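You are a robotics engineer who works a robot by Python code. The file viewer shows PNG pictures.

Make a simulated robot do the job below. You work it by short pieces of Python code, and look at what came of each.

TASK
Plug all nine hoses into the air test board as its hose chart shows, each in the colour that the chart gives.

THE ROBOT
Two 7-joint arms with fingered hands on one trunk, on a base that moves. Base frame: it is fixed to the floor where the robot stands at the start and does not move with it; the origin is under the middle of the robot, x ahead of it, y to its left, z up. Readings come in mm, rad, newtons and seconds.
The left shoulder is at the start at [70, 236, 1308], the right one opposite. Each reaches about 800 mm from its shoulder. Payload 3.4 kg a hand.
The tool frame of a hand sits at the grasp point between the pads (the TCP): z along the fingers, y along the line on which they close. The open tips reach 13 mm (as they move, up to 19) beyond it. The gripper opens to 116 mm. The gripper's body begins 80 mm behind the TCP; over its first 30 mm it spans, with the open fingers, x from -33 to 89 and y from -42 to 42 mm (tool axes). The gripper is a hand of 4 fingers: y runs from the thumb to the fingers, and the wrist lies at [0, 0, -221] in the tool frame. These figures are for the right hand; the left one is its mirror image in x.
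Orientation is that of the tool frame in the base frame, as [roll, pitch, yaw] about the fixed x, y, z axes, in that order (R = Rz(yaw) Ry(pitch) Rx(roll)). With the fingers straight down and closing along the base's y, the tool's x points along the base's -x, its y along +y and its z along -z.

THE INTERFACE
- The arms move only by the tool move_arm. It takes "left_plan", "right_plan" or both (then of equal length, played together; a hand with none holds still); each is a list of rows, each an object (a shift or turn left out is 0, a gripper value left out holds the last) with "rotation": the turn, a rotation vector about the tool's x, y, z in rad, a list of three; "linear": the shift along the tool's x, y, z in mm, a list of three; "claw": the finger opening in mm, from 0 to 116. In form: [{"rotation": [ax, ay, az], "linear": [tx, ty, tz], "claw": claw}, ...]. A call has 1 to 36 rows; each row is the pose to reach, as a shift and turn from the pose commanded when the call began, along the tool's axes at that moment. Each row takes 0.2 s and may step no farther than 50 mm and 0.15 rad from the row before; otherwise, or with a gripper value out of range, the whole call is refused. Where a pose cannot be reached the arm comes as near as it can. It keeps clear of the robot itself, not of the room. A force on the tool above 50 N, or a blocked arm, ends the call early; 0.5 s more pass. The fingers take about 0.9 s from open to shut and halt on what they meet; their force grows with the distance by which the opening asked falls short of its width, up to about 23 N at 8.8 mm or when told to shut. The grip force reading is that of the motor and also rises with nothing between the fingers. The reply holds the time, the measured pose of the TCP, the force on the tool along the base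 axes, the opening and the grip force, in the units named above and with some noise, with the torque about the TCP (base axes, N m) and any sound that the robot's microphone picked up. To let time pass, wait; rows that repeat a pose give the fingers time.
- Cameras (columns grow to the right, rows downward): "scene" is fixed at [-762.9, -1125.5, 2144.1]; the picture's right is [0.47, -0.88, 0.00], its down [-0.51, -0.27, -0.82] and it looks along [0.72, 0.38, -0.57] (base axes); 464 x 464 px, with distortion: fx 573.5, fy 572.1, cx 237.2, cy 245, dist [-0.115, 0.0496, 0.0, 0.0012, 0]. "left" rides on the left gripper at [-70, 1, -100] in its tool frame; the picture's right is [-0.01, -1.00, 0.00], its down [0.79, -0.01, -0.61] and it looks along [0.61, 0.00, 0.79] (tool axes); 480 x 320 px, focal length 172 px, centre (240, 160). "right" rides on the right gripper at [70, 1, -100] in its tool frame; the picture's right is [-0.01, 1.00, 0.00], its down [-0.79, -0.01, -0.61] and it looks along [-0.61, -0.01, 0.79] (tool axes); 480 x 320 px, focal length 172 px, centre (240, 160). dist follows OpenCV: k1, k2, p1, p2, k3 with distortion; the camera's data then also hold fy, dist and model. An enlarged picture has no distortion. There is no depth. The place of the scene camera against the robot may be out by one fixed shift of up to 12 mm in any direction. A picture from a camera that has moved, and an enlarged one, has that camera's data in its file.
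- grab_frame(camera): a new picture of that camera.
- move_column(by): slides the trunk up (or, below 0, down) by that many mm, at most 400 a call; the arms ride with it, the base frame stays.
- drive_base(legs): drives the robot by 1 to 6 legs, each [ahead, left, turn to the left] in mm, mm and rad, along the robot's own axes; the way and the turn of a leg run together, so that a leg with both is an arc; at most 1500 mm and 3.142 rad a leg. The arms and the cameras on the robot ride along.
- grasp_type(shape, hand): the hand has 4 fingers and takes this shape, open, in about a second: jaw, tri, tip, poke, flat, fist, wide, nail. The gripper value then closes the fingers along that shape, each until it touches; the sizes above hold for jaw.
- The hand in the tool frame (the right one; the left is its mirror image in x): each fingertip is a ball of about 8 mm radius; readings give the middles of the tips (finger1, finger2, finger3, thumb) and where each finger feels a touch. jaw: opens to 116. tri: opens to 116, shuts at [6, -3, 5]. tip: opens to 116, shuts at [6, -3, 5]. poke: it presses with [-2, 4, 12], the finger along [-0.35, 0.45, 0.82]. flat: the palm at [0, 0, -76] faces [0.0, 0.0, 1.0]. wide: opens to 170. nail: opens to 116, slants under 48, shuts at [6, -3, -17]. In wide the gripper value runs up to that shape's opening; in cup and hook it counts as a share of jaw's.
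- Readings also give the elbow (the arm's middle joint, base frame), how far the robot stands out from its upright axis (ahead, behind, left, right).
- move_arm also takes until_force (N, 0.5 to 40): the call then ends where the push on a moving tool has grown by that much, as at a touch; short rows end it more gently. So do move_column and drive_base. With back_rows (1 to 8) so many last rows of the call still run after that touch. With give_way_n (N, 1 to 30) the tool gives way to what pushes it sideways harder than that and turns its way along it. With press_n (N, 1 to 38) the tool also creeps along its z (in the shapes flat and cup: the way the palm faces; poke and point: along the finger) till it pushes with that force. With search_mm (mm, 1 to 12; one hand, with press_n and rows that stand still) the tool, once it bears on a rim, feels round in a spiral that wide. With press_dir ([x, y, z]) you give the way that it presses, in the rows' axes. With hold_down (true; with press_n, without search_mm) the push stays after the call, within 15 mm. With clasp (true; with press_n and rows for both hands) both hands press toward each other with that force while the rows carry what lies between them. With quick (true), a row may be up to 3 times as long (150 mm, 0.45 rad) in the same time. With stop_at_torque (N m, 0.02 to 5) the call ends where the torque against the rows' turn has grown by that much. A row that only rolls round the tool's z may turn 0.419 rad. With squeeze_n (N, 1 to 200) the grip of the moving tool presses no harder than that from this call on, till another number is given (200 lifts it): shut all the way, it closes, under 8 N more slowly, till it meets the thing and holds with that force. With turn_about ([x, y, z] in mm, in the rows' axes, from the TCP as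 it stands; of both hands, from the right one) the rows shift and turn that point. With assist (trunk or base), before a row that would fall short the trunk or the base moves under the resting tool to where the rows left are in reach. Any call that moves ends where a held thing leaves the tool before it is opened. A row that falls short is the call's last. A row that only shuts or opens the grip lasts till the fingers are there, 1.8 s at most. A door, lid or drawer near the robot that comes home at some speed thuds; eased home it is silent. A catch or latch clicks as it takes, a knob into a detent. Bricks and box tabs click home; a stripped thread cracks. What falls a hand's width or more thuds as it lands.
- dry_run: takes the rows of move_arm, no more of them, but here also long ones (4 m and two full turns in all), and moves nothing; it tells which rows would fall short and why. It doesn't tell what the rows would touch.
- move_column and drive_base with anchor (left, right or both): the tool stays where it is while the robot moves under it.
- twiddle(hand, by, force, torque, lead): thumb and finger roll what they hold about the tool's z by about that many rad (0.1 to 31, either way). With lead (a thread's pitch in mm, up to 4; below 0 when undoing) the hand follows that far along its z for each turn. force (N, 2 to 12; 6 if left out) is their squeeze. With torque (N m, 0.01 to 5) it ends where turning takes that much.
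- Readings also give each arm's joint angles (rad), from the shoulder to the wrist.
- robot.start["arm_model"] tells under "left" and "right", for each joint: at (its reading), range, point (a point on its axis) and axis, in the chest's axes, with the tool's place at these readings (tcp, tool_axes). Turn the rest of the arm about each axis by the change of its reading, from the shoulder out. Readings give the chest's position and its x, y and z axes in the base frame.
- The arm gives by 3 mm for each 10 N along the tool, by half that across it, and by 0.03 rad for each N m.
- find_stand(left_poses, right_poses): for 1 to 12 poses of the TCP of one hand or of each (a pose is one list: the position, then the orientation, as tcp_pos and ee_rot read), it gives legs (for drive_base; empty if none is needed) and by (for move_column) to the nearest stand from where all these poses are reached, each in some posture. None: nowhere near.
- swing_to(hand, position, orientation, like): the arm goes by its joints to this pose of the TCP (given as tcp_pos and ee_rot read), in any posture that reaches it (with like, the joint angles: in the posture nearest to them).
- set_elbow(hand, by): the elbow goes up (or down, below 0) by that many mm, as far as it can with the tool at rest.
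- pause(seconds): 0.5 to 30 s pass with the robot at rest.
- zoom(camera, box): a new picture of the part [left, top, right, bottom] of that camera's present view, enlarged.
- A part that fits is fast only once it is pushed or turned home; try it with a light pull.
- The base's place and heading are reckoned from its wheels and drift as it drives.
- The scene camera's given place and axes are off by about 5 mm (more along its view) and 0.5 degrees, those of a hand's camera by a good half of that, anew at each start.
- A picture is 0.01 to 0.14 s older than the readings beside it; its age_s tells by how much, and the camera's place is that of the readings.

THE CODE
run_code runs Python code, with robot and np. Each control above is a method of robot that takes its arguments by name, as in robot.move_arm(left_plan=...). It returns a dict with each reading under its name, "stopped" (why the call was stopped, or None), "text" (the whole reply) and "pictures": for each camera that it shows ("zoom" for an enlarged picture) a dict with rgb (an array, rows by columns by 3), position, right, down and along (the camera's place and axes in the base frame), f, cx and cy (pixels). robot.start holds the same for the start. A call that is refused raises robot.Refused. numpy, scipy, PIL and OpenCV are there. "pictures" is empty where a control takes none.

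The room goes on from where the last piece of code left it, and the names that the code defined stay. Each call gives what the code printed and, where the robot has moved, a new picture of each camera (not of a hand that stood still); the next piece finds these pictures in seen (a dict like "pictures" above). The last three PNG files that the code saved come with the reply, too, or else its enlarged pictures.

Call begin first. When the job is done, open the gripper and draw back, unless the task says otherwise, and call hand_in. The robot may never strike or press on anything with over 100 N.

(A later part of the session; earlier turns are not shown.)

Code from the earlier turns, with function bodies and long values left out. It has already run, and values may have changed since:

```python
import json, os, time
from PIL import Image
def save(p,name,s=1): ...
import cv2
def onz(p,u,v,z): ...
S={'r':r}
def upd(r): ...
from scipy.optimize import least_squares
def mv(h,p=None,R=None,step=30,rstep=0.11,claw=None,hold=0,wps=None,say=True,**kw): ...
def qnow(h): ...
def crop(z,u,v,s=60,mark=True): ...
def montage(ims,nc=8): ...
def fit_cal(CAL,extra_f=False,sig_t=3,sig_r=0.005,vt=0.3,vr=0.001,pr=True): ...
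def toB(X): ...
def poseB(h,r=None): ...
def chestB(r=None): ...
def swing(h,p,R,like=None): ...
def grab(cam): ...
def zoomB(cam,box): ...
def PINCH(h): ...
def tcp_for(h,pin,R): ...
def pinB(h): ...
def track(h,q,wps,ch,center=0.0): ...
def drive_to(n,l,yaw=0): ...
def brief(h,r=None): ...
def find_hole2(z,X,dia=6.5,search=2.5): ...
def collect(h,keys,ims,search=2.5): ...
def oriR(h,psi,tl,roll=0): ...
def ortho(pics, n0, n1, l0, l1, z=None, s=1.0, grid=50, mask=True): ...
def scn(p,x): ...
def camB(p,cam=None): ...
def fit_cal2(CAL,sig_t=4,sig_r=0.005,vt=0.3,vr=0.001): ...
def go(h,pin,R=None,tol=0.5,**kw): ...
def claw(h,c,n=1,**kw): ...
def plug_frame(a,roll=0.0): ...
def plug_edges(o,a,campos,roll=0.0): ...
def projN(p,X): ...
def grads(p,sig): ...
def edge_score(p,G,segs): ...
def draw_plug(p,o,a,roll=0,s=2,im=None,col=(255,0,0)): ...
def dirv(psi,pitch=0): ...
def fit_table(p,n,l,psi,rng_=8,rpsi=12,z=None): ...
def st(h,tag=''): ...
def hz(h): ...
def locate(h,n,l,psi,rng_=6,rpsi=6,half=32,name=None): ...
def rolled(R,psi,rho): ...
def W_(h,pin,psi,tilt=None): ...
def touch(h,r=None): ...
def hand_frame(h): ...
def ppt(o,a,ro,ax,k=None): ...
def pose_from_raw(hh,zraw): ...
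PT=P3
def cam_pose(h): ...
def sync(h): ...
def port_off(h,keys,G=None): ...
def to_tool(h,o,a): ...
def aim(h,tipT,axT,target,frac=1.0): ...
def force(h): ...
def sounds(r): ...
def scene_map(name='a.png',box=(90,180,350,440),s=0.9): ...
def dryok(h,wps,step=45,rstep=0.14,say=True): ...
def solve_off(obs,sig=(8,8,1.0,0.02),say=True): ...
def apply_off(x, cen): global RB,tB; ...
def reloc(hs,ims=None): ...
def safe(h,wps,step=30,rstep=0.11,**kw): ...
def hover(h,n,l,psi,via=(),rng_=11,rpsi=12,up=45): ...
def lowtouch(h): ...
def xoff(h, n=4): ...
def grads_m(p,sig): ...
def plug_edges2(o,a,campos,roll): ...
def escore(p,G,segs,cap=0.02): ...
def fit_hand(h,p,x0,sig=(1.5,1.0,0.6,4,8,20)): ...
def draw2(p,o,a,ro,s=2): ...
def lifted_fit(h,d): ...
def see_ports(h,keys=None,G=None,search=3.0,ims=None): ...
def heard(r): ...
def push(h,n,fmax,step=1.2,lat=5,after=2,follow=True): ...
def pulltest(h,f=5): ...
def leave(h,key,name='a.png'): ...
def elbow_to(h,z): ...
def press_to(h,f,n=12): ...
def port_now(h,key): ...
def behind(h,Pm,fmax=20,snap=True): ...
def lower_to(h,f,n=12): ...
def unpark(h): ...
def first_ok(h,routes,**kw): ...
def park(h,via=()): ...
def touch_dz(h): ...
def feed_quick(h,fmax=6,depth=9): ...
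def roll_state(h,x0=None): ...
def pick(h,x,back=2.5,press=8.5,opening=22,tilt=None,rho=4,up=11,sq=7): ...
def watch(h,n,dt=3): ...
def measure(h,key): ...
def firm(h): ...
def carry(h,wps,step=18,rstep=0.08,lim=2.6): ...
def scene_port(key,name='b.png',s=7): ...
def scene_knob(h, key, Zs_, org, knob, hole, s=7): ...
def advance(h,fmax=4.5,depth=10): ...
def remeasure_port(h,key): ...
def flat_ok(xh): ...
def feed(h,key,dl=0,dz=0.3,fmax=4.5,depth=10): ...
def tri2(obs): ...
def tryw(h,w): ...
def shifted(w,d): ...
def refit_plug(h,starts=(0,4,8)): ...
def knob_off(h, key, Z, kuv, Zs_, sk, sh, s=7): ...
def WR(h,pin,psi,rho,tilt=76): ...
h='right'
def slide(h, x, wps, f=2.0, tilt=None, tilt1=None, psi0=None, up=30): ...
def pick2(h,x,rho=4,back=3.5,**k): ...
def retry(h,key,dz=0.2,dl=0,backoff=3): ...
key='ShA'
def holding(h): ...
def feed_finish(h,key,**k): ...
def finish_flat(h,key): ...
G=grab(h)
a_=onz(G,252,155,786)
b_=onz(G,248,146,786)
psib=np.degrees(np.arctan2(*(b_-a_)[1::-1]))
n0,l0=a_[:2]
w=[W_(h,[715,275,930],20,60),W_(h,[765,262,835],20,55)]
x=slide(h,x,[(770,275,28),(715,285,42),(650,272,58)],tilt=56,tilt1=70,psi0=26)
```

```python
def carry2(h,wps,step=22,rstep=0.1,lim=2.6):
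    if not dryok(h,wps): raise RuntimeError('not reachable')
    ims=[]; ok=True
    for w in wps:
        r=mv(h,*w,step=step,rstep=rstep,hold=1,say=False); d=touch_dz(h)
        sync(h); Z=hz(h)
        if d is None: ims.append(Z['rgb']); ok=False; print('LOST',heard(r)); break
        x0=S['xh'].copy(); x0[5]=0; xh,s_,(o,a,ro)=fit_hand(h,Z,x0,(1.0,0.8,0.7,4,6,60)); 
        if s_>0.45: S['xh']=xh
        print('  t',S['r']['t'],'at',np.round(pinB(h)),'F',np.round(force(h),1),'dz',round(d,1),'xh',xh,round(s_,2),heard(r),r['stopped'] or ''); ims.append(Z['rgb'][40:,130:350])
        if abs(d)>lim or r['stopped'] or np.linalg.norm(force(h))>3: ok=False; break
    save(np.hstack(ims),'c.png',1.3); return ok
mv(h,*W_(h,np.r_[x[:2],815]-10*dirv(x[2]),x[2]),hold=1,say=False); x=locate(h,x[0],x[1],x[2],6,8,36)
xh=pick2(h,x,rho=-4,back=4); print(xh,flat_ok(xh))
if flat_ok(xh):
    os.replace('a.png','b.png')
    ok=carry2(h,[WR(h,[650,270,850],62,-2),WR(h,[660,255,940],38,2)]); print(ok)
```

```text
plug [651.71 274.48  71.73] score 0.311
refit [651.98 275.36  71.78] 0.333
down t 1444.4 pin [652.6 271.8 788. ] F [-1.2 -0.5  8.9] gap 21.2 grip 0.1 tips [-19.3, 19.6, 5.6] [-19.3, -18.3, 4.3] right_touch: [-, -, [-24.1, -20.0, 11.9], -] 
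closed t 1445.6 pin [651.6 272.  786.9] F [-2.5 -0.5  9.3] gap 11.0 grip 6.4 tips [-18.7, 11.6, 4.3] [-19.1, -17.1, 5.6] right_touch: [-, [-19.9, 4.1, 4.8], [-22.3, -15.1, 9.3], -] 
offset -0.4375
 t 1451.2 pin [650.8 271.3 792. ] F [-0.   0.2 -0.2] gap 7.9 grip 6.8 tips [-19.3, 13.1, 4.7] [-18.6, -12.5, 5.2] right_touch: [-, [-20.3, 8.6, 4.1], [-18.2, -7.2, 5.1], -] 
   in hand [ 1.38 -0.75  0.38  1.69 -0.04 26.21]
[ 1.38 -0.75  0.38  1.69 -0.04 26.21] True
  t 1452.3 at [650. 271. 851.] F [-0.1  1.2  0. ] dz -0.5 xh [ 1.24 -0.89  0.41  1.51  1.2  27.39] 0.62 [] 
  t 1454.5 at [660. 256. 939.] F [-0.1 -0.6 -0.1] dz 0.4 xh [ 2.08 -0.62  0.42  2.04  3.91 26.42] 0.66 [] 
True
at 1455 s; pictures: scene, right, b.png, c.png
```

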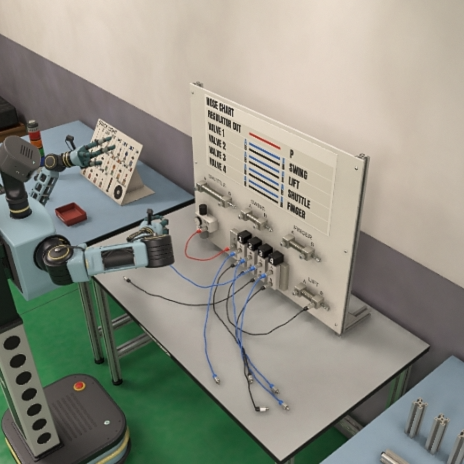

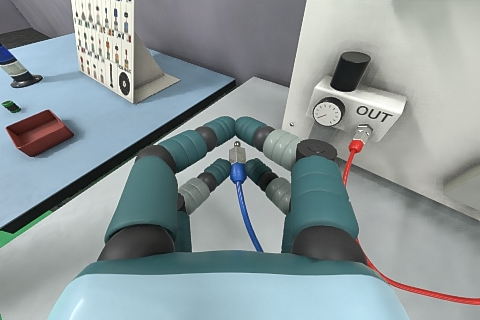

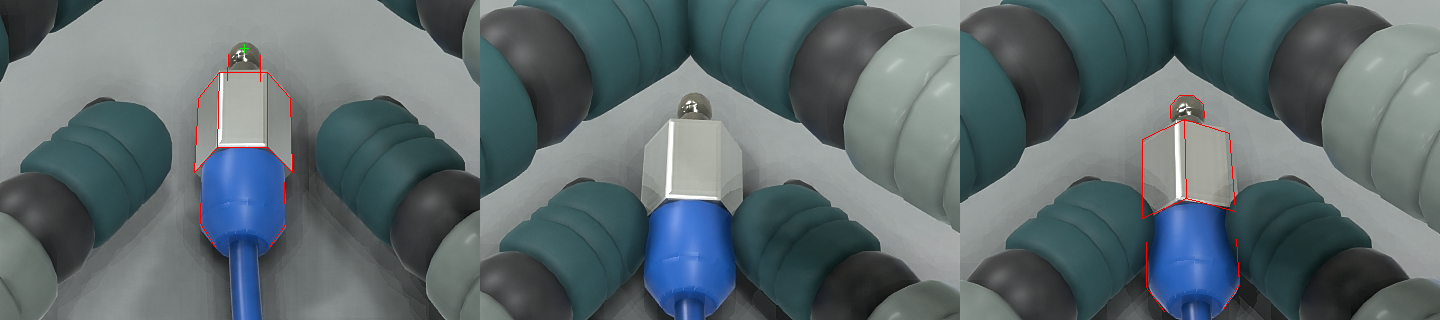

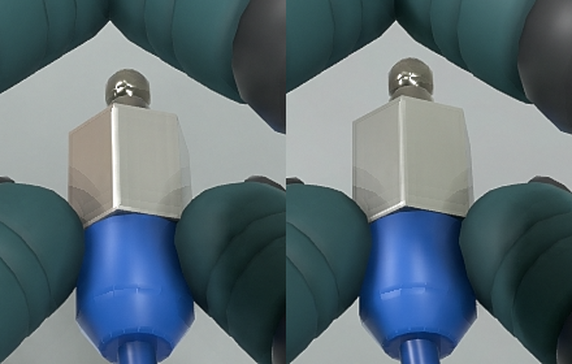

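```python
ok=carry2(h,[WR(h,PT[key]-[84,0,4],0,0)]); print(ok)
if ok: print(measure(h,key))
```

```text
DRY: right hand would fall short: row 1, 2, 3, 4, 5 (row 1: joint 5 at its end (1 is at the shoulder); short by 15.0 mm and 0.07 rad; another posture of the arm reaches the last pose; with assist the robot looks for a place from which the rows are in reach)
right fingertips at the last pose, as now bent (base frame): [[788.0, -79.0, 1090.0], [779.0, -84.0, 1053.0], [788.0, -61.0, 1053.0], [793.0, -68.0, 1090.0]]
Traceback (most recent call last):
  File "code182", line 2, in <module>
    ok=carry2(h,[WR(h,PT[key]-[84,0,4],0,0)]); print(ok)
  File "code181", line 3, in carry2
    if not dryok(h,wps): raise RuntimeError('not reachable')
                         ^^^^^^^^^^^^^^^^^^^^^^^^^^^^^^^^^^^
RuntimeError: not reachable
at 1455 s; pictures: scene
```

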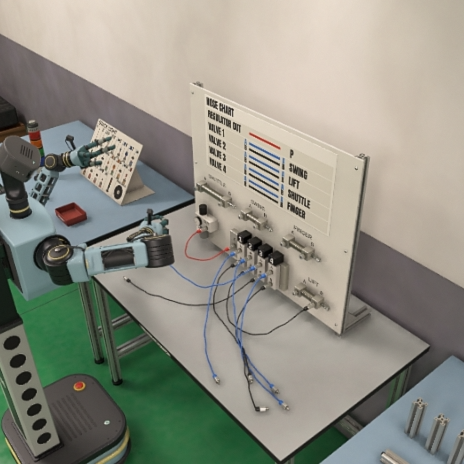

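```python
brief(h); elbow_to(h,925); st(h)
w=[WR(h,PT[key]-[84,0,4],0,0)]
if dryok(h,w+[W_(h,PT[key]-[10,0,0],0,62)]):
    ok=carry2(h,w); print(ok)
    if ok: print(measure(h,key))
```

```text
right t 1454.5 stop None pin [659.8 256.  938.5] z [ 0.76  0.6  -0.24] F [-0.1 -0.6 -0.1] gap 7.9 grip 7.2 q [ 1.69  0.59 -2.12  1.99  2.83  0.71  0.5 ] el [ 411. -136. 1154.]
right t 1455.5 stop None pin [662.1 255.3 941.1] z [ 0.76  0.6  -0.24] F [-0.4  0.  -1.3] gap 7.9 grip 6.7 q [ 1.55  0.64 -1.99  1.98  2.84  0.68  0.36] el [ 409. -144. 1135.]
  >> right_touch: [-, [-18.1, 7.1, 4.0], [-17.6, -6.3, 4.7], -]
  >> right hand out of reach, approached as far as the arm can: row 1
 t 1455.5 pin [662.1 255.3 941.1] F [-0.4  0.  -1.3] gap 7.9 grip 6.7 tips [-19.3, 13.1, 4.7] [-18.3, -12.6, 4.8] right_touch: [-, [-18.1, 7.1, 4.0], [-17.6, -6.3, 4.7], -] 
DRY: right hand would fall short: row 1, 2, 3, 4, 5, 6, 7 (row 1: joint 5 at its end (1 is at the shoulder); short by 15.0 mm and 0.07 rad; another posture of the arm reaches the last pose; with assist the robot looks for a place from which the rows are in reach)
right fingertips at the last pose, as now bent (base frame): [[861.0, -110.0, 1089.0], [844.0, -112.0, 1054.0], [854.0, -89.0, 1054.0], [867.0, -100.0, 1089.0]]
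at 1456 s; pictures: scene
```

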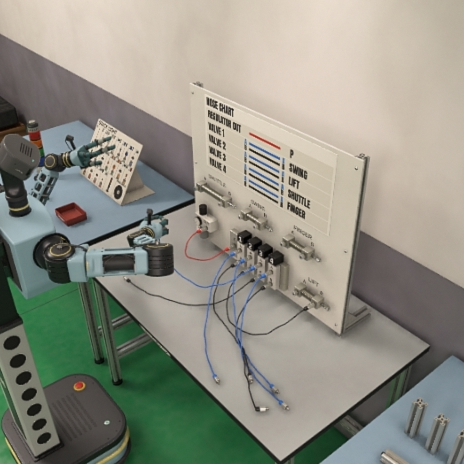

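```python
ok=carry2(h,[WR(h,[650,272,835],70,-2)]); brief(h)
if ok:
    elbow_to(h,930); st(h)
    wS=[WR(h,[650,270,860],62,-2),WR(h,[660,255,940],38,0),WR(h,PT[key]-[84,0,4],0,0)]
    print(dryok(h,wS+[W_(h,PT[key]-[10,0,0],0,62)]))
```

```text
t 1457.3 at [649. 271. 835.] F [-0.4 -0.4 -0.8] dz 0.6 xh [ 2.74 -0.39  0.42  1.09  6.27 27.2 ] 0.66 [] 
right t 1457.3 stop None pin [648.8 271.  834.7] z [ 0.34  0.91 -0.24] F [-0.4 -0.4 -0.8] gap 7.8 grip 7.4 q [ 0.67  0.52 -1.04  1.45  2.09 -0.48  0.19] el [ 339. -120.  961.]
right t 1458.1 stop None pin [647.8 271.8 835. ] z [ 0.34  0.91 -0.24] F [ 0.8 -0.3 -0.4] gap 7.8 grip 6.7 q [ 0.52  0.43 -0.81  1.45  1.82 -0.61  0.3 ] el [318. -99. 934.]
  >> right_touch: [-, [-19.3, 7.4, 4.8], [-18.4, -6.8, 3.9], -]
 t 1458.1 pin [647.8 271.8 835. ] F [ 0.8 -0.3 -0.4] gap 7.8 grip 6.7 tips [-18.0, 13.0, 3.8] [-18.3, -12.6, 4.8] right_touch: [-, [-19.3, 7.4, 4.8], [-18.4, -6.8, 3.9], -] 
True
at 1458 s; pictures: scene, right, c.png
```

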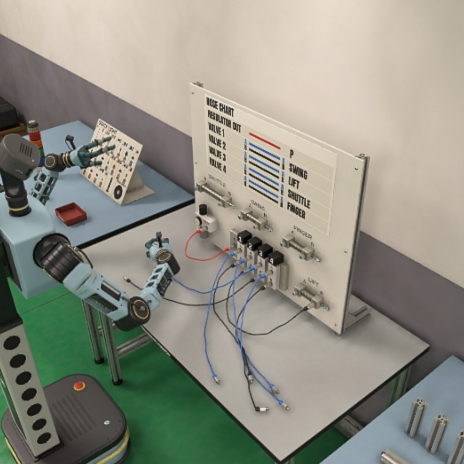

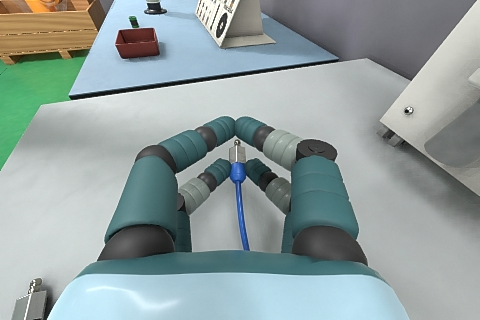

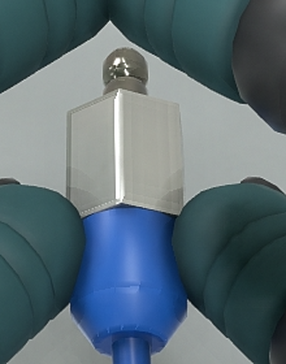

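```python
wS=[WR(h,[635,268,930],66,-2),WR(h,[660,255,1020],38,0),WR(h,PT[key]-[84,0,4],0,0)]
print(dryok(h,wS+[W_(h,PT[key]-[10,0,0],0,60)],step=22,rstep=0.1))
ok=carry2(h,wS[:1]); brief(h)
if ok and qnow(h)[5]<-0.5:
    ok=carry2(h,wS[1:]); brief(h)
    if ok: print(measure(h,key))
```

```text
True
  t 1459.7 at [634. 269. 928.] F [-0.5 -0.3  0.7] dz 0.1 xh [ 2.87 -0.31  0.33  1.14  6.85 27.46] 0.68 [] 
right t 1459.7 stop None pin [634.3 269.5 928.2] z [ 0.41  0.88 -0.24] F [-0.5 -0.3  0.7] gap 7.8 grip 7.3 q [ 0.65  0.61 -0.9   1.81  1.45 -0.5   0.95] el [ 330. -142.  971.]
at 1460 s; pictures: scene, right, c.png
```

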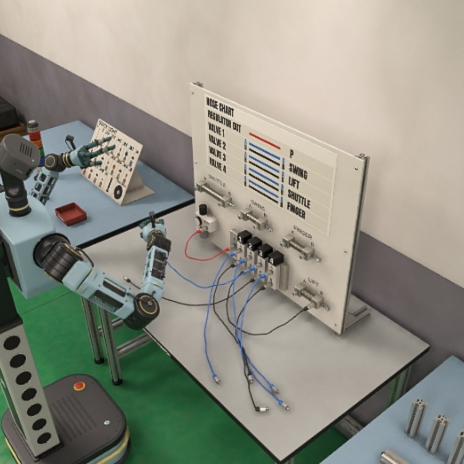

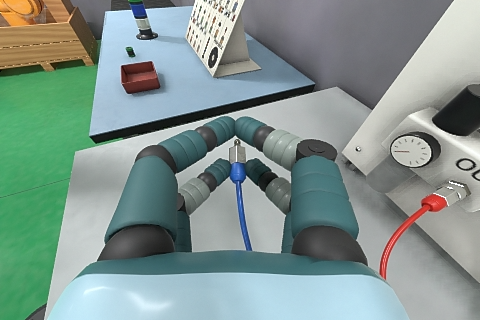

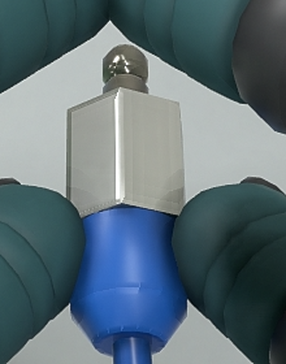

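```python
elbow_to(h,925)
ok=carry2(h,wS[1:]); brief(h)
if ok: print(measure(h,key))
```

```text
right t 1460.8 stop None pin [635.7 270.  929.3] z [ 0.41  0.88 -0.24] F [ 0.3 -0.4  0.3] gap 7.8 grip 7.0 q [ 0.42  0.39 -0.58  1.81  1.29 -0.76  0.86] el [302. -95. 923.]
  >> right_touch: [-, [-18.3, 7.0, 4.3], [-17.1, -6.2, 4.8], -]
  t 1462.6 at [ 657.  253. 1018.] F [0.3 0.1 0. ] dz 0.3 xh [ 2.75 -0.16  0.32  1.04  6.25 28.71] 0.59 [] 
  t 1465.5 at [ 740.  237. 1054.] F [ 0.6 -0.2 -0.9] dz 0.6 xh [  3.04  -0.12   0.39   1.4   13.76 -28.97] 0.52 [] 
right t 1465.5 stop None pin [ 740.5  236.6 1053.7] z [ 0.97  0.   -0.25] F [ 0.6 -0.2 -0.9] gap 7.7 grip 6.6 q [ 0.61 -0.21 -0.61  1.71 -0.55 -1.22  2.16] el [345.  68. 945.]
 t 1466.0 pin [ 741.   236.8 1055.3] F [-0.1  0.1 -0.3] gap 7.7 grip 6.6 tips [-18.0, 13.0, 3.8] [-19.2, -12.3, 4.4] right_touch: [-, [-18.3, 6.8, 3.6], [-17.5, -7.1, 4.1], -] 
ports ['ShA', 'ShB'] off [-2.92 -1.66  0.3 ] yaw mrad -6.4 sd [0.31 0.18 0.22] 2.7 max px 0.4
in hand [ 2.72 -0.22  0.94  1.39 14.36 30.32] 0.526
tip-port [-50.39   2.11   7.08] axis [0.97 0.02 0.24]
0.5263605016613195
at 1466 s; pictures: scene, right, c.png, a.png
```

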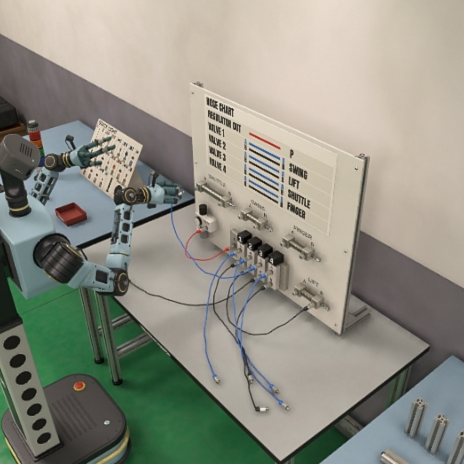

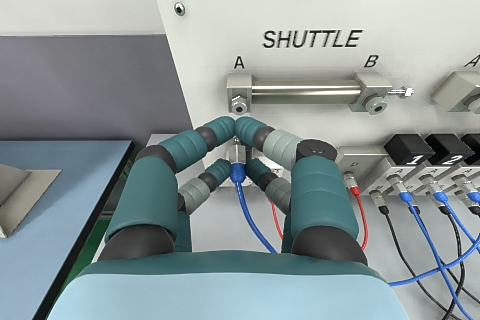

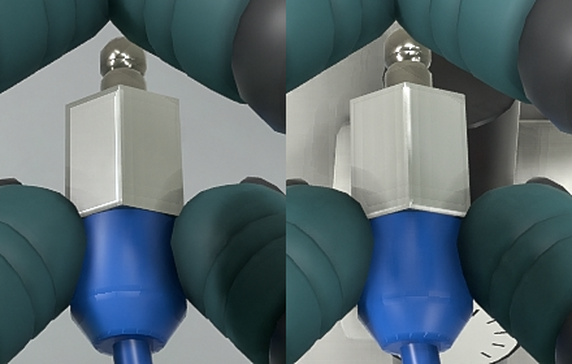

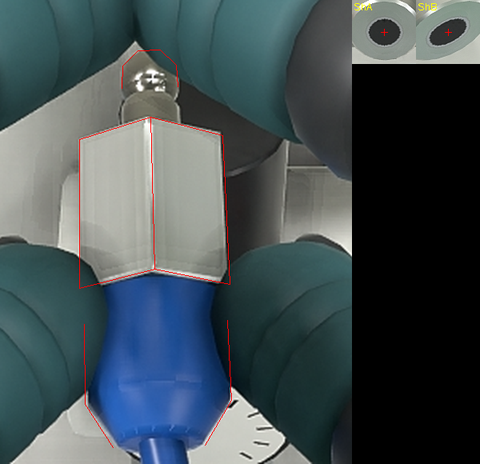

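```python
def approach(h,key,frac=1.0):
    P=S['P']; tipT,axT=S['tipT'],S['axT']
    p1,R1=aim(h,tipT,axT,P-[22,0,0],frac); p2,_=aim(h,tipT,axT,P-[4.5,0,0],frac)
    mv(h,wps=[(p1,R1),(p2,R1)],step=10,rstep=0.07,hold=2,say=False)
    upd(robot.pause(seconds=0.5)); sync(h); st(h)
    if not holding(h): print('NO TOUCH'); return None
    im=refit_plug(h,(-2,2,6)); e=remeasure_port0(h,key); Z=S['Zn']=hz(h); u,v=projN(Z,S['P']); print('hole px',u,v,'tilt',np.degrees(np.arccos(-poseB(h)[1][2,2])))
    cv2.drawMarker(im,(int(u),int(v)),(0,255,0),0,8,1)
    save(np.hstack([im[30:200,160:320],Z['rgb'][30:200,160:320]]),'a.png',4)
    S['Zs'],S['org']=scene_port(key); return e
def remeasure_port0(h,key):
    p,R=sync(h); obs=see_ports(h)
    if obs:
        x,cen,tf=solve_off(obs,sig=(1.5,3,1,0.004),say=False); print('port now',tf(x,PT[key])-S['P'],[o[0] for o in obs])
    e=p+R@S['tipT']-S['P']; print('stand-off',e); return e
e=approach(h,key)
```

```text
t 1468.3 pin [ 783.9  235.1 1053.4] F [-0.3  0.1 -0.3] gap 7.7 grip 7.0 tips [-18.0, 13.0, 3.8] [-19.2, -12.3, 4.4] right_touch: [-, [-19.0, 6.4, 3.9], [-17.6, -7.3, 3.4], -] 
refit [ 2.97 -0.23  1.    1.45 13.84 28.74] 0.499 0.505
stand-off [-5.6  -0.22 -0.86]
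hole px 220.99675880445585 33.04108676201767 tilt 61.81253257578745
at 1468 s; pictures: scene, right, a.png, b.png
```

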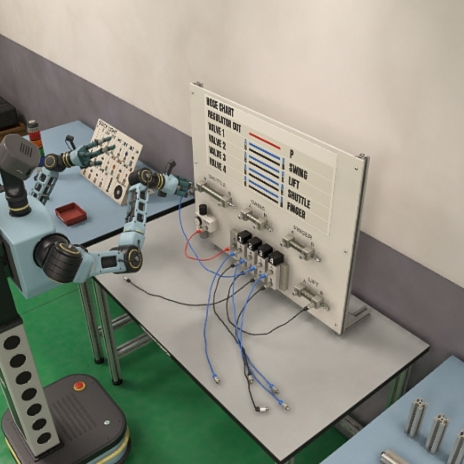

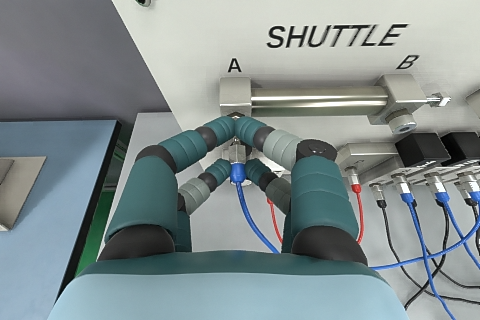

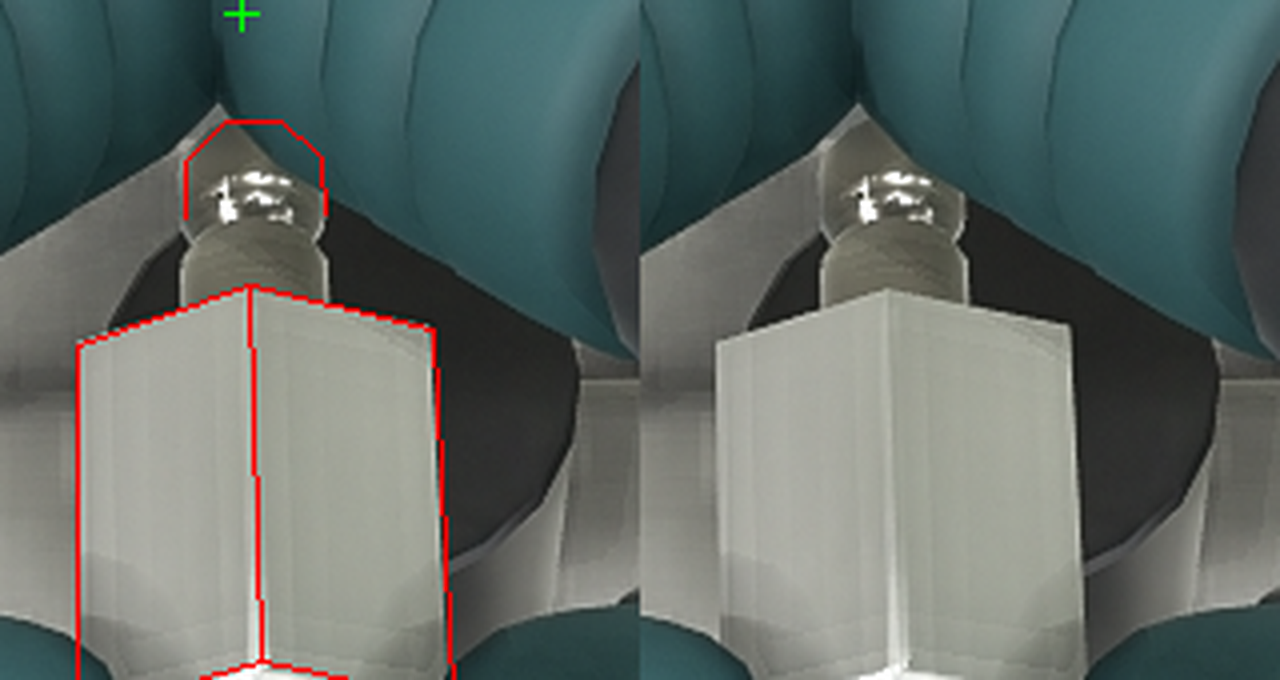

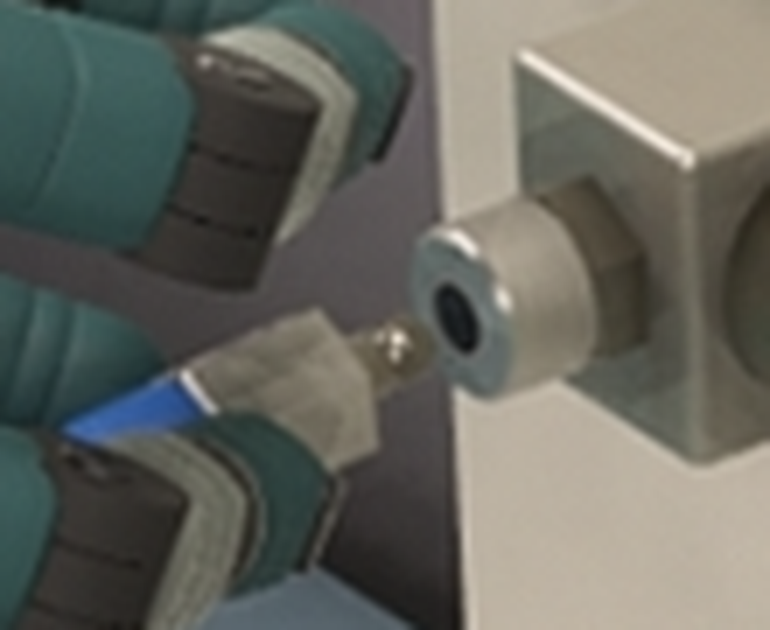

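```python
def scene_nz(key,sk,sh,dl,s=7):
    Zs_=S['Zs']; duv=(np.array(sk)-np.array(sh))/s
    r_=least_squares(lambda t: projN(Zs_,PT[key]+[t[0],dl,t[1]])-projN(Zs_,PT[key])-duv,[0.,0.]); print('scene only: knob-hole n,z',r_.x); return r_.x
d=knob_off(h,key,S['Zn'],(223.7,76.3),S['Zs'],(407,345),(456,318))
for dl in (-1,-0.2,0.6): scene_nz(key,(407,345),(456,318),dl)
```

```text
knob - hole [-7.09 -0.39 -0.99] res [ 0.37 -1.94 -2.12  1.71]
scene only: knob-hole n,z [-6.3  -0.12]
scene only: knob-hole n,z [-5.76 -0.67]
scene only: knob-hole n,z [-5.21 -1.23]
at 1468 s; pictures: none, as the robot has not moved
```

```python
def adv2(h,dl=0,dz=0,dist=11,fmax=4.0):
    ims=[hz(h)['rgb']]; p,R=poseB(h); n0=pinB(h)[0]
    mv(h,wps=[(p+[1.6,dl,dz],R),(p+[dist,dl,dz],R)],step=0.9,until_force=fmax,say=False); hd=heard(S['r']); stp=S['r']['stopped']
    upd(robot.pause(seconds=0.5)); p,R=sync(h); d=p+R@S['tipT']-S['P']; print('moved',round(pinB(h)[0]-n0,1),'tip',d,hd,heard(S['r']),stp); st(h)
    ims.append(hz(h)['rgb']); save(np.hstack(ims),'a.png',1.0); S['Zs'],S['org']=scene_port(key); return d
d=adv2(h,0.2,0.4)
```

```text
moved 9.9 tip [ 4.34  0.26 -0.16] [] [] stopped in row 13 (right hand): the force on the tool changed by as much as was asked; the commanded pose now lies on the row's line, as far along as the tool got
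 t 1472.2 pin [ 793.8  235.5 1054.1] F [-2.3 -0.6 -0.3] gap 7.7 grip 7.1 tips [-19.1, 11.4, 4.0] [-18.9, -10.9, 4.6] right_touch: [-, [-20.0, 6.4, 3.8], [-19.4, -7.5, 4.1], -]
at 1472 s; pictures: scene, right, a.png, b.png
```

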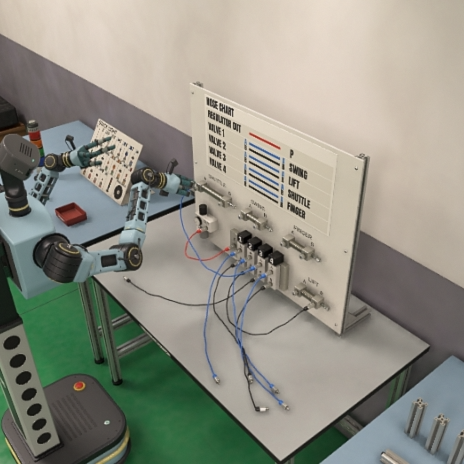

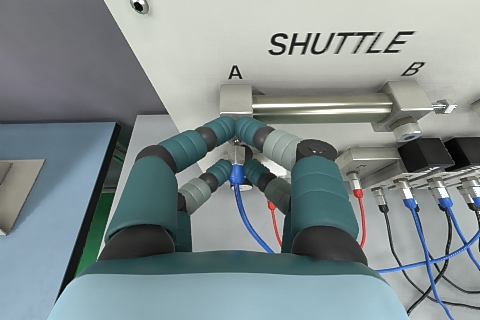

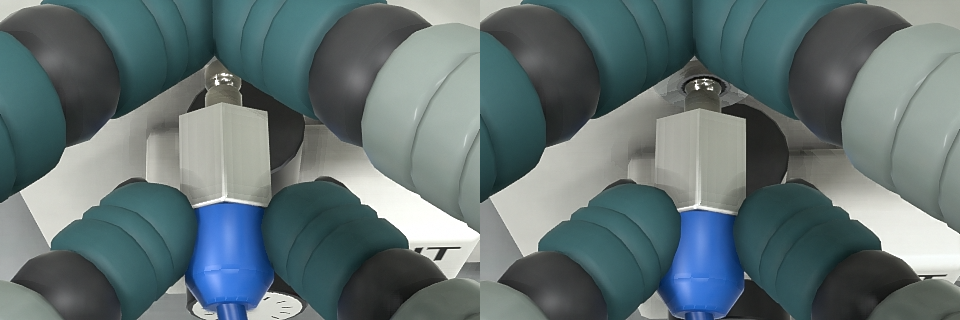

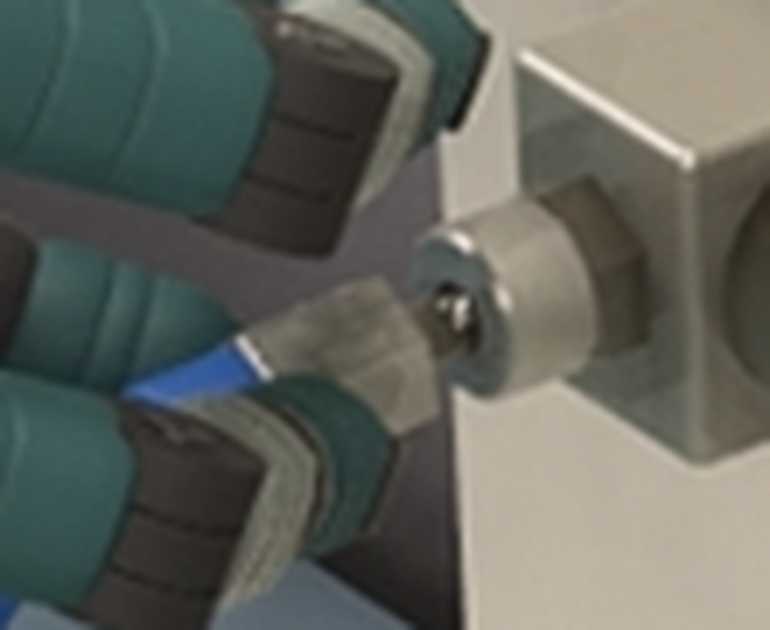

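```python
print(finish_flat(h,key))
```

```text
sq t 1477.5 pin [ 794.2  236.4 1054. ] F [-1.7 -0.5 -0.4] gap 8.1 grip 22.9 tips [-19.2, 10.6, 4.4] [-18.3, -10.3, 4.3] right_touch: [-, [-19.3, 5.8, 3.5], [-18.9, -8.0, 3.7], -] 
-3.2/-0.4/-0.9 | -3.1/-0.1/-0.5 | -5.0/-0.4/-0.7 | -6.2/-0.6/-0.6 | -7.7/-0.2/-0.2 | -9.3/-0.5/-0.4 | -10.7/-0.6/-0.5 | -12.3/-0.3/-0.6 | -10.0/-0.5/-0.5 ['heard: snap'] | -9.4/0.1/-0.6 | -12.3/-0.3/-0.9
 t 1485.2 pin [ 803.8  235.9 1056.6] F [-12.3  -0.3  -0.9] gap 8.4 grip 22.7 tips [-19.3, 10.4, 2.4] [-19.7, -9.0, 3.4] right_touch: [-, [-18.9, 6.4, 3.3], [-18.7, -8.2, 3.1], -] 
pull [np.float64(-8.3), np.float64(-2.4), np.float64(1.6), np.float64(2.7), np.float64(4.3), np.float64(4.9), np.float64(6.7)]
press [1.9, -1.8, -5.8, -10.8, -12.1, -14.8]
DONE ['1A', '1B', '2A', '2B', '3A', '3B', '4A', '4B', 'LiB', 'OUT', 'P', 'ShA']
True
at 1499 s; pictures: scene, right, a.png
```

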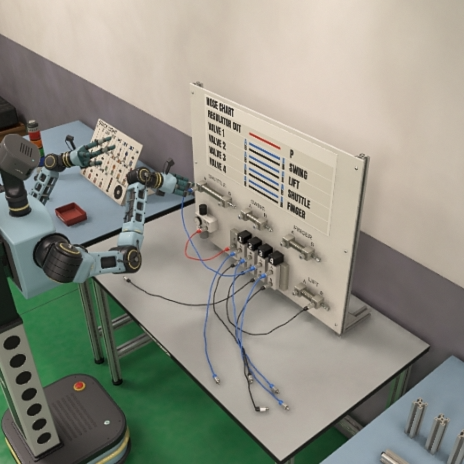

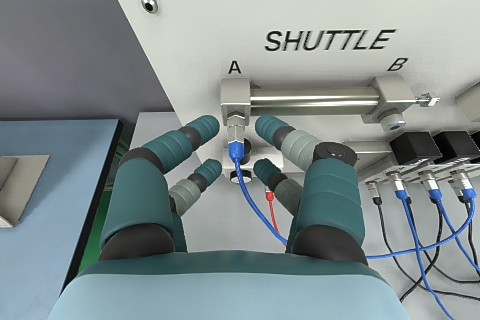

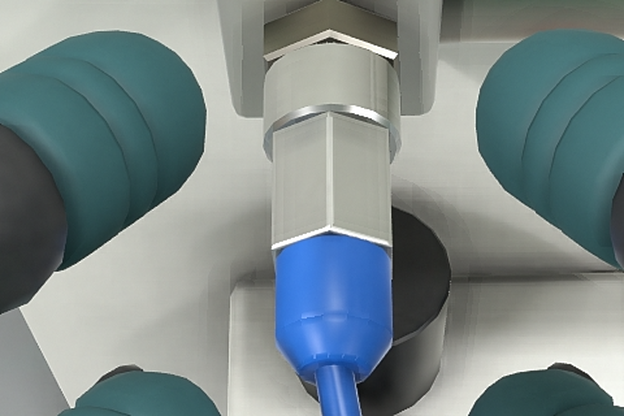

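```python
safe(h,[W_(h,[735,238,1090],5,70),W_(h,[640,260,1070],35,76)],claw=116,hold=1)
drive_to(105,135)
ims=[]; x=reloc([h],ims); print(chestB()[0])
elbow_to(h,925)
key='ShB'
w0=[W_(h,[560,200,960],65),W_(h,[482,215,850],92),W_(h,[482,228,786],94)]
w1=[W_(h,[490,215,860],90),W_(h,[560,180,970],65),W_(h,[650,120,1040],30),W_(h,PT[key]-[84,0,4],0)]
print(dryok(h,w0),dryok(h,w0+w1+[W_(h,PT[key]-[10,0,0],0,60)],step=25,rstep=0.12))
z=scene_map(s=1.0)
```

```text
right t 1501.3 stop None pin [ 640.9  261.8 1071.5] z [ 0.8   0.56 -0.24] F [0.3 1.1 0.1] gap 116.0 grip 0.1 q [ 0.52  0.14 -0.58  2.17  0.26 -1.18  1.82] el [333. -25. 925.]
chest [ 104.62  132.24 1149.9 ] yaw -0.5553715033772249 None
ports ['ShB'] off [-2.35 -4.54 -0.06] yaw mrad 0.0 sd [1.88 0.27 0.97] 20.0 max px 0.0
[ 107.72  137.33 1147.8 ]
Traceback (most recent call last):
  File "code191", line 9, in <module>
    print(dryok(h,w0),dryok(h,w0+w1+[W_(h,PT[key]-[10,0,0],0,60)],step=25,rstep=0.12))
                      ~~~~~^^^^^^^^^^^^^^^^^^^^^^^^^^^^^^^^^^^^^^^^^^^^^^^^^^^^^^^^^^
  File "code59", line 3, in dryok
    r=robot.dry_run(**{h+'_plan':plan_rows(h,wps,step=step,rstep=rstep)}); ok='every row is in reach' in r['text']
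Refused: the rows must be a list of 1 to 36 entries
at 1503 s; pictures: scene, right, left, 2633_zoom.png
```

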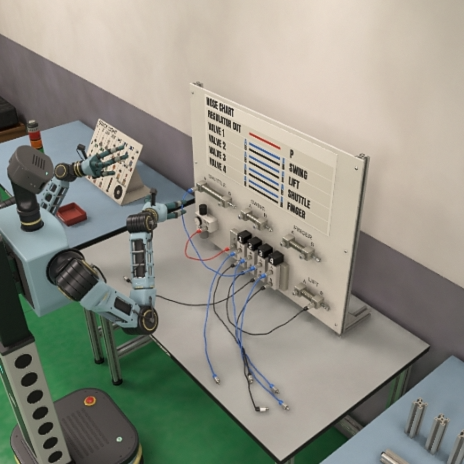

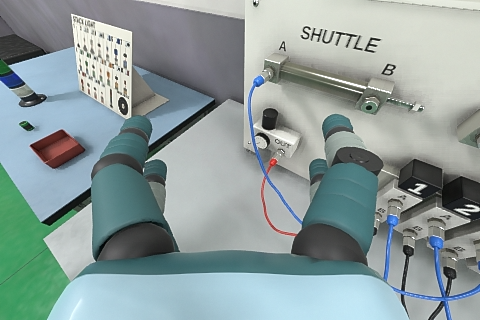

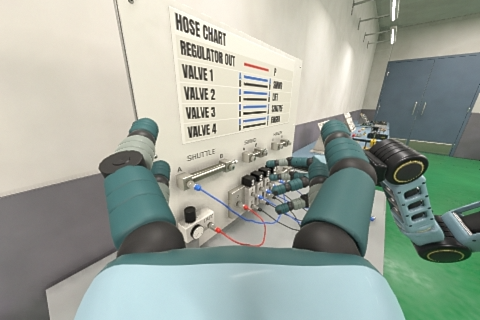

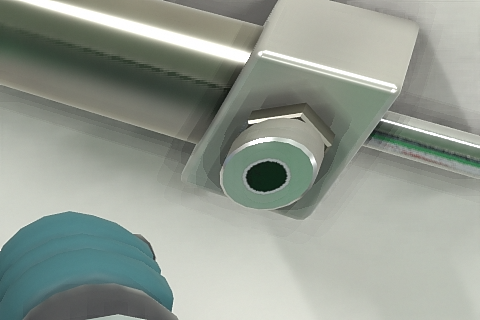

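```python
print(dryok(h,w0),dryok(h,w0+w1+[W_(h,PT[key]-[10,0,0],0,60)]))
x=hover(h,483,230,93,via=[W_(h,[560,200,960],65)],rng_=14,rpsi=15); print(toB(S['r']['right_elbow']))
save(zoomB('scene',(110,200,290,380)),'b.png',2)
```

```text
True True
right t 1506.7 stop None pin [486.5 216.2 830.3] z [-0.05  0.97 -0.24] F [ 0.2 -0.7  0. ] gap 29.8 grip 0.0 q [ 0.3   0.45 -0.8   1.74  1.74 -0.89  0.27] el [ 268. -200.  911.]
plug [485.34 232.34  94.26] score 0.324
[ 267.88 -199.54  910.6 ]
at 1507 s; pictures: scene, right, a.png, b.png
```

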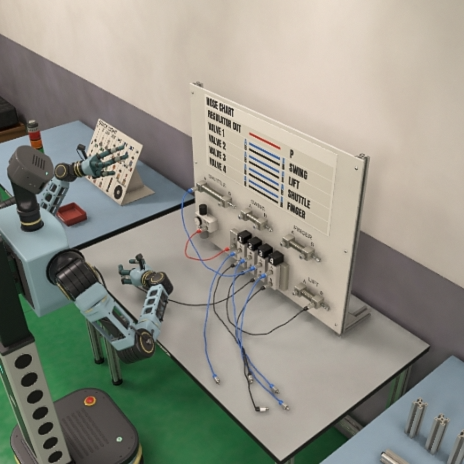

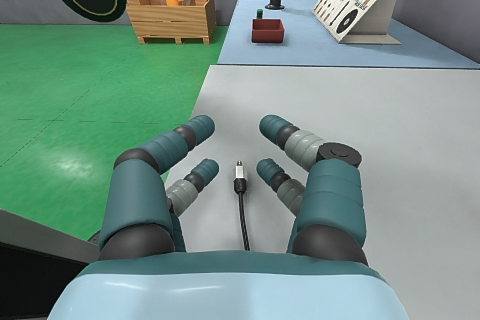

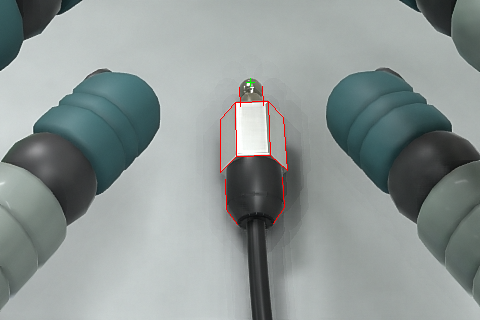

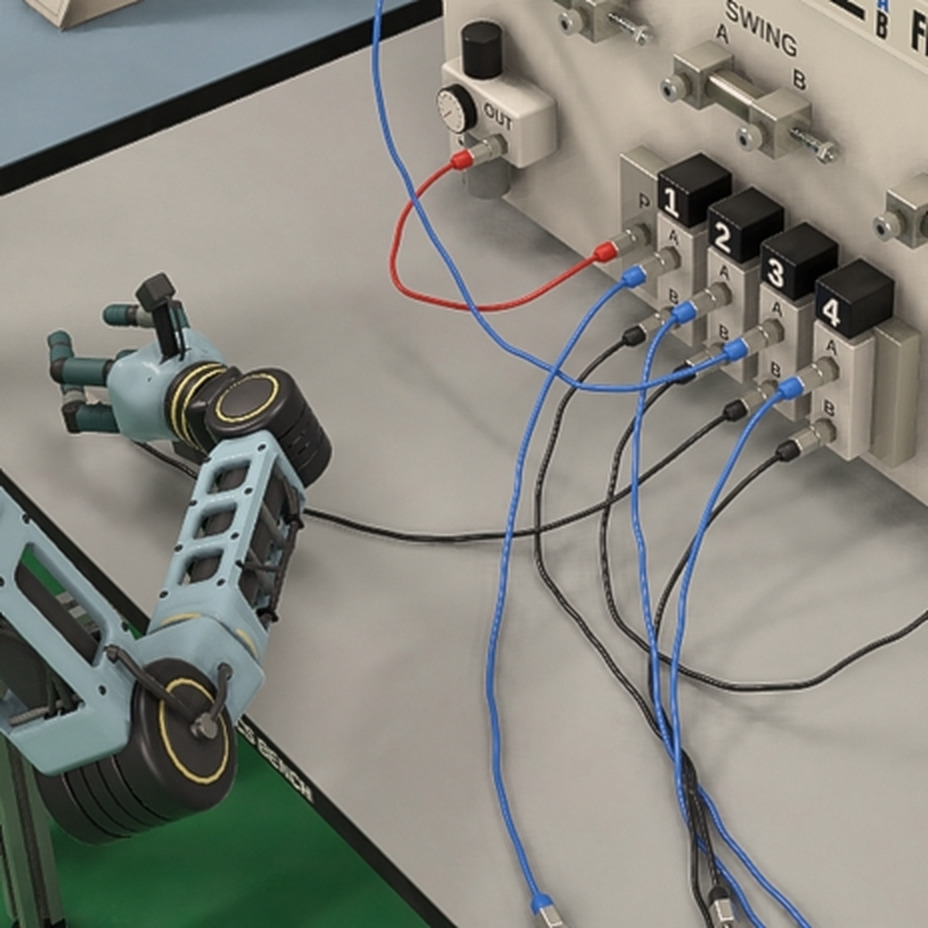

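```python
def carry3(h,wps,emax=950,ez=925):
    ims=[]
    for w in wps:
        if toB(S['r'][h+'_elbow'])[2]>emax: elbow_to(h,ez)
        ok=carry2(h,[w]); ims.append(np.array(Image.open('c.png').convert('RGB')))
        if not ok: break
    save(np.hstack(ims),'c.png'); brief(h); return ok
xh=pick2(h,x,rho=-4,back=4); print(xh,flat_ok(xh))
if flat_ok(xh):
    os.replace('a.png','b.png')
    ok=carry3(h,[WR(h,[492,220,860],90,-3),WR(h,[560,180,970],65,0),WR(h,[650,120,1040],30,0),WR(h,PT[key]-[84,0,4],0,0)]); print(ok)
    if ok: print(measure(h,key))
```

```text
refit [485.27 230.97  94.42] 0.312
down t 1516.4 pin [485.7 227.  788. ] F [ 1.4 -0.9  9.4] gap 20.9 grip 0.0 tips [-19.1, 19.2, 4.8] [-19.0, -17.8, 4.4] right_touch: [-, -, [-23.0, -20.1, 11.9], -] 
closed t 1517.4 pin [486.8 226.1 787.6] F [-1.5 -1.6  9.7] gap 9.8 grip 0.1 tips [-18.9, 13.5, 4.8] [-19.5, -16.0, 5.4] right_touch: [-, [-20.3, 7.4, 5.0], [-22.7, -16.6, 13.4], -] 
offset 0.0
 t 1522.2 pin [484.9 227.  791.7] F [ 0.3  0.2 -0.2] gap 8.6 grip 6.4 tips [-18.2, 13.2, 4.7] [-19.7, -12.5, 5.4] right_touch: [-, [-19.6, 8.3, 4.8], [-17.7, -6.5, 4.8], -] 
   in hand [ 3.36 -0.5   1.26 -0.   -0.61 17.1 ]
 t 1525.2 pin [484.9 227.  791.7] F [-0.   0.1 -0.2] gap 8.6 grip 6.9 tips [-18.2, 13.2, 4.7] [-19.7, -12.5, 5.4] right_touch: [-, [-19.9, 7.9, 5.1], [-17.9, -6.8, 5.2], -] 
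   in hand [ 3.67 -1.07  1.    1.43 -0.53 26.19]
[ 3.67 -1.07  1.    1.43 -0.53 26.19] True
  t 1526.6 at [492. 220. 861.] F [ 0.6 -0.3 -0.6] dz 0.4 xh [ 3.71 -1.02  1.16  1.46 -0.04 26.27] 0.61 [] 
  t 1529.0 at [560. 180. 970.] F [-0.2 -0.4 -0.3] dz 0.1 xh [  3.72  -1.03   1.07   1.18   1.6  -33.31] 0.65 [] 
  t 1530.9 at [ 649.  120. 1040.] F [ 0.8  0.  -1. ] dz 0.5 xh [ 3.79 -1.04  1.12  1.59  3.28 26.37] 0.56 [] 
  t 1533.4 at [ 739.   87. 1050.] F [-0.7 -0.3 -0.7] dz 0.8 xh [ 3.91 -0.82  1.    0.6   6.55 27.34] 0.52 [] 
right t 1533.4 stop None pin [ 739.5   86.6 1050.3] z [ 0.97  0.   -0.24] F [-0.7 -0.3 -0.7] gap 8.7 grip 6.9 q [ 0.59 -0.04 -0.58  1.84 -0.42 -1.22  2.14] el [344. -73. 934.]
True
 t 1534.0 pin [ 740.3   86.2 1051.3] F [-0.5 -0.1 -0.6] gap 8.7 grip 7.1 tips [-19.1, 13.0, 4.1] [-18.9, -11.7, 5.3] right_touch: [-, [-19.7, 6.9, 5.5], [-18.2, -7.2, 3.5], -] 
ports ['ShB', 'SwA', 'SwB'] off [-2.39  0.96 -0.59] yaw mrad -9.0 sd [0.25 0.17 0.17] 2.1 max px 0.8
in hand [ 4.02 -0.8   0.84  0.87  6.54 27.11] 0.503
tip-port [-49.25  -1.14   0.22] axis [0.99 0.02 0.12]
0.5033103567055682
at 1534 s; pictures: scene, right, b.png, c.png, a.png
```

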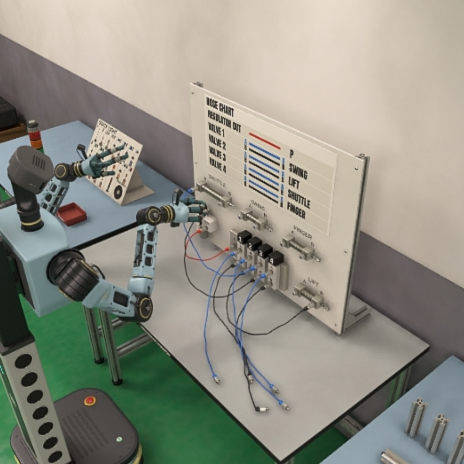

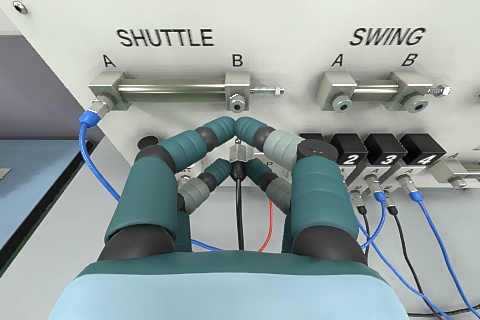

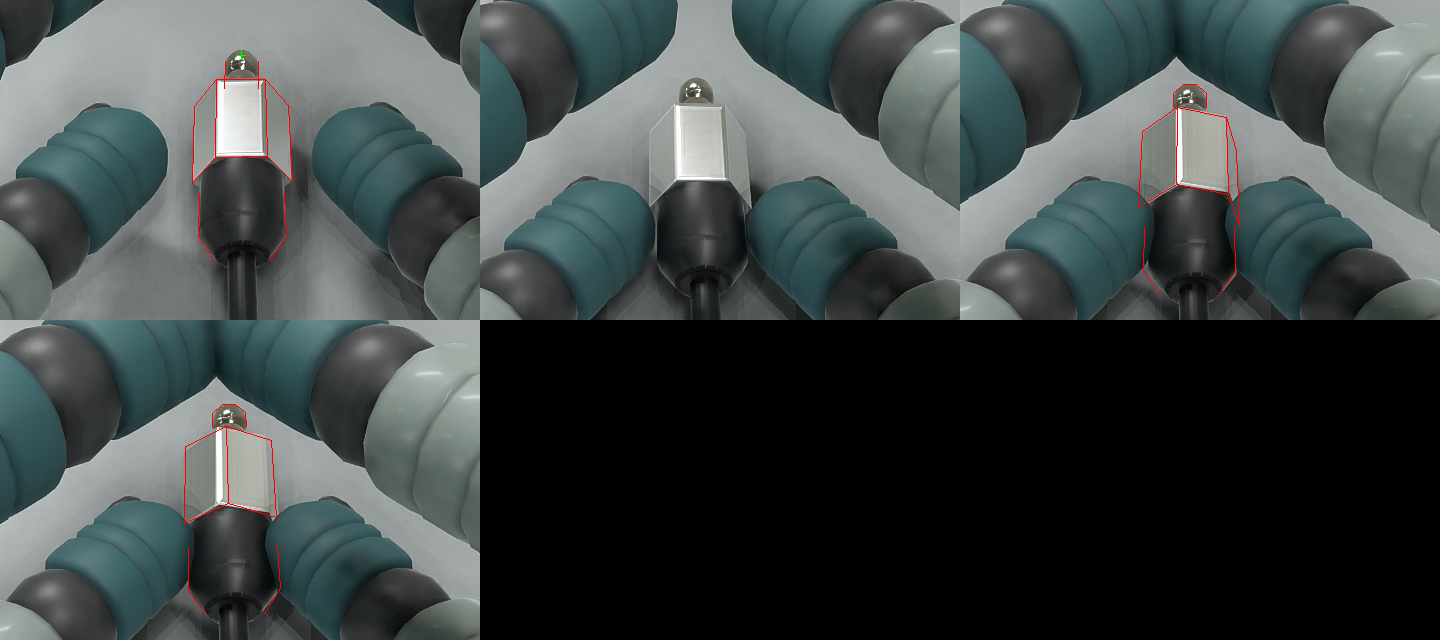

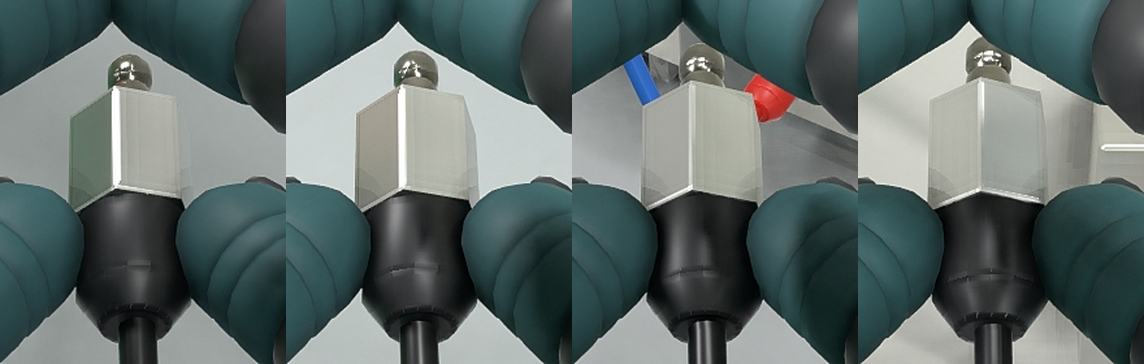

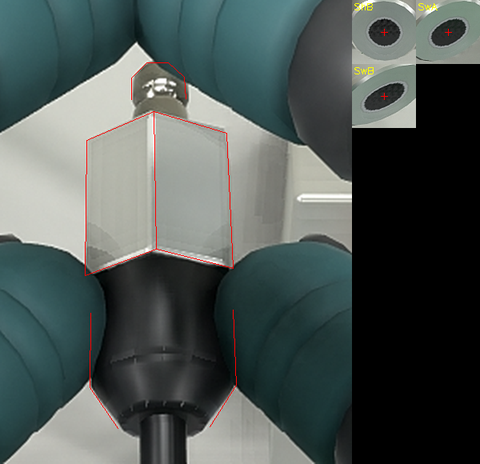

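```python
e=approach(h,key)
```

```text
t 1535.9 pin [ 781.8   88.1 1054.6] F [-0.  -0.5 -0.3] gap 8.7 grip 7.3 tips [-19.1, 13.0, 4.1] [-18.9, -11.7, 5.3] right_touch: [-, [-18.9, 6.8, 4.8], [-18.1, -6.0, 4.2], -] 
refit [ 4.36 -0.81  0.94  0.75  5.47 27.33] 0.542 0.548
port now [-1.38 -0.15 -0.37] ['SwA']
stand-off [-6.19 -0.2   0.27]
hole px 227.52231154867468 47.39850596306198 tilt 69.50201830288678
at 1536 s; pictures: scene, right, a.png, b.png
```

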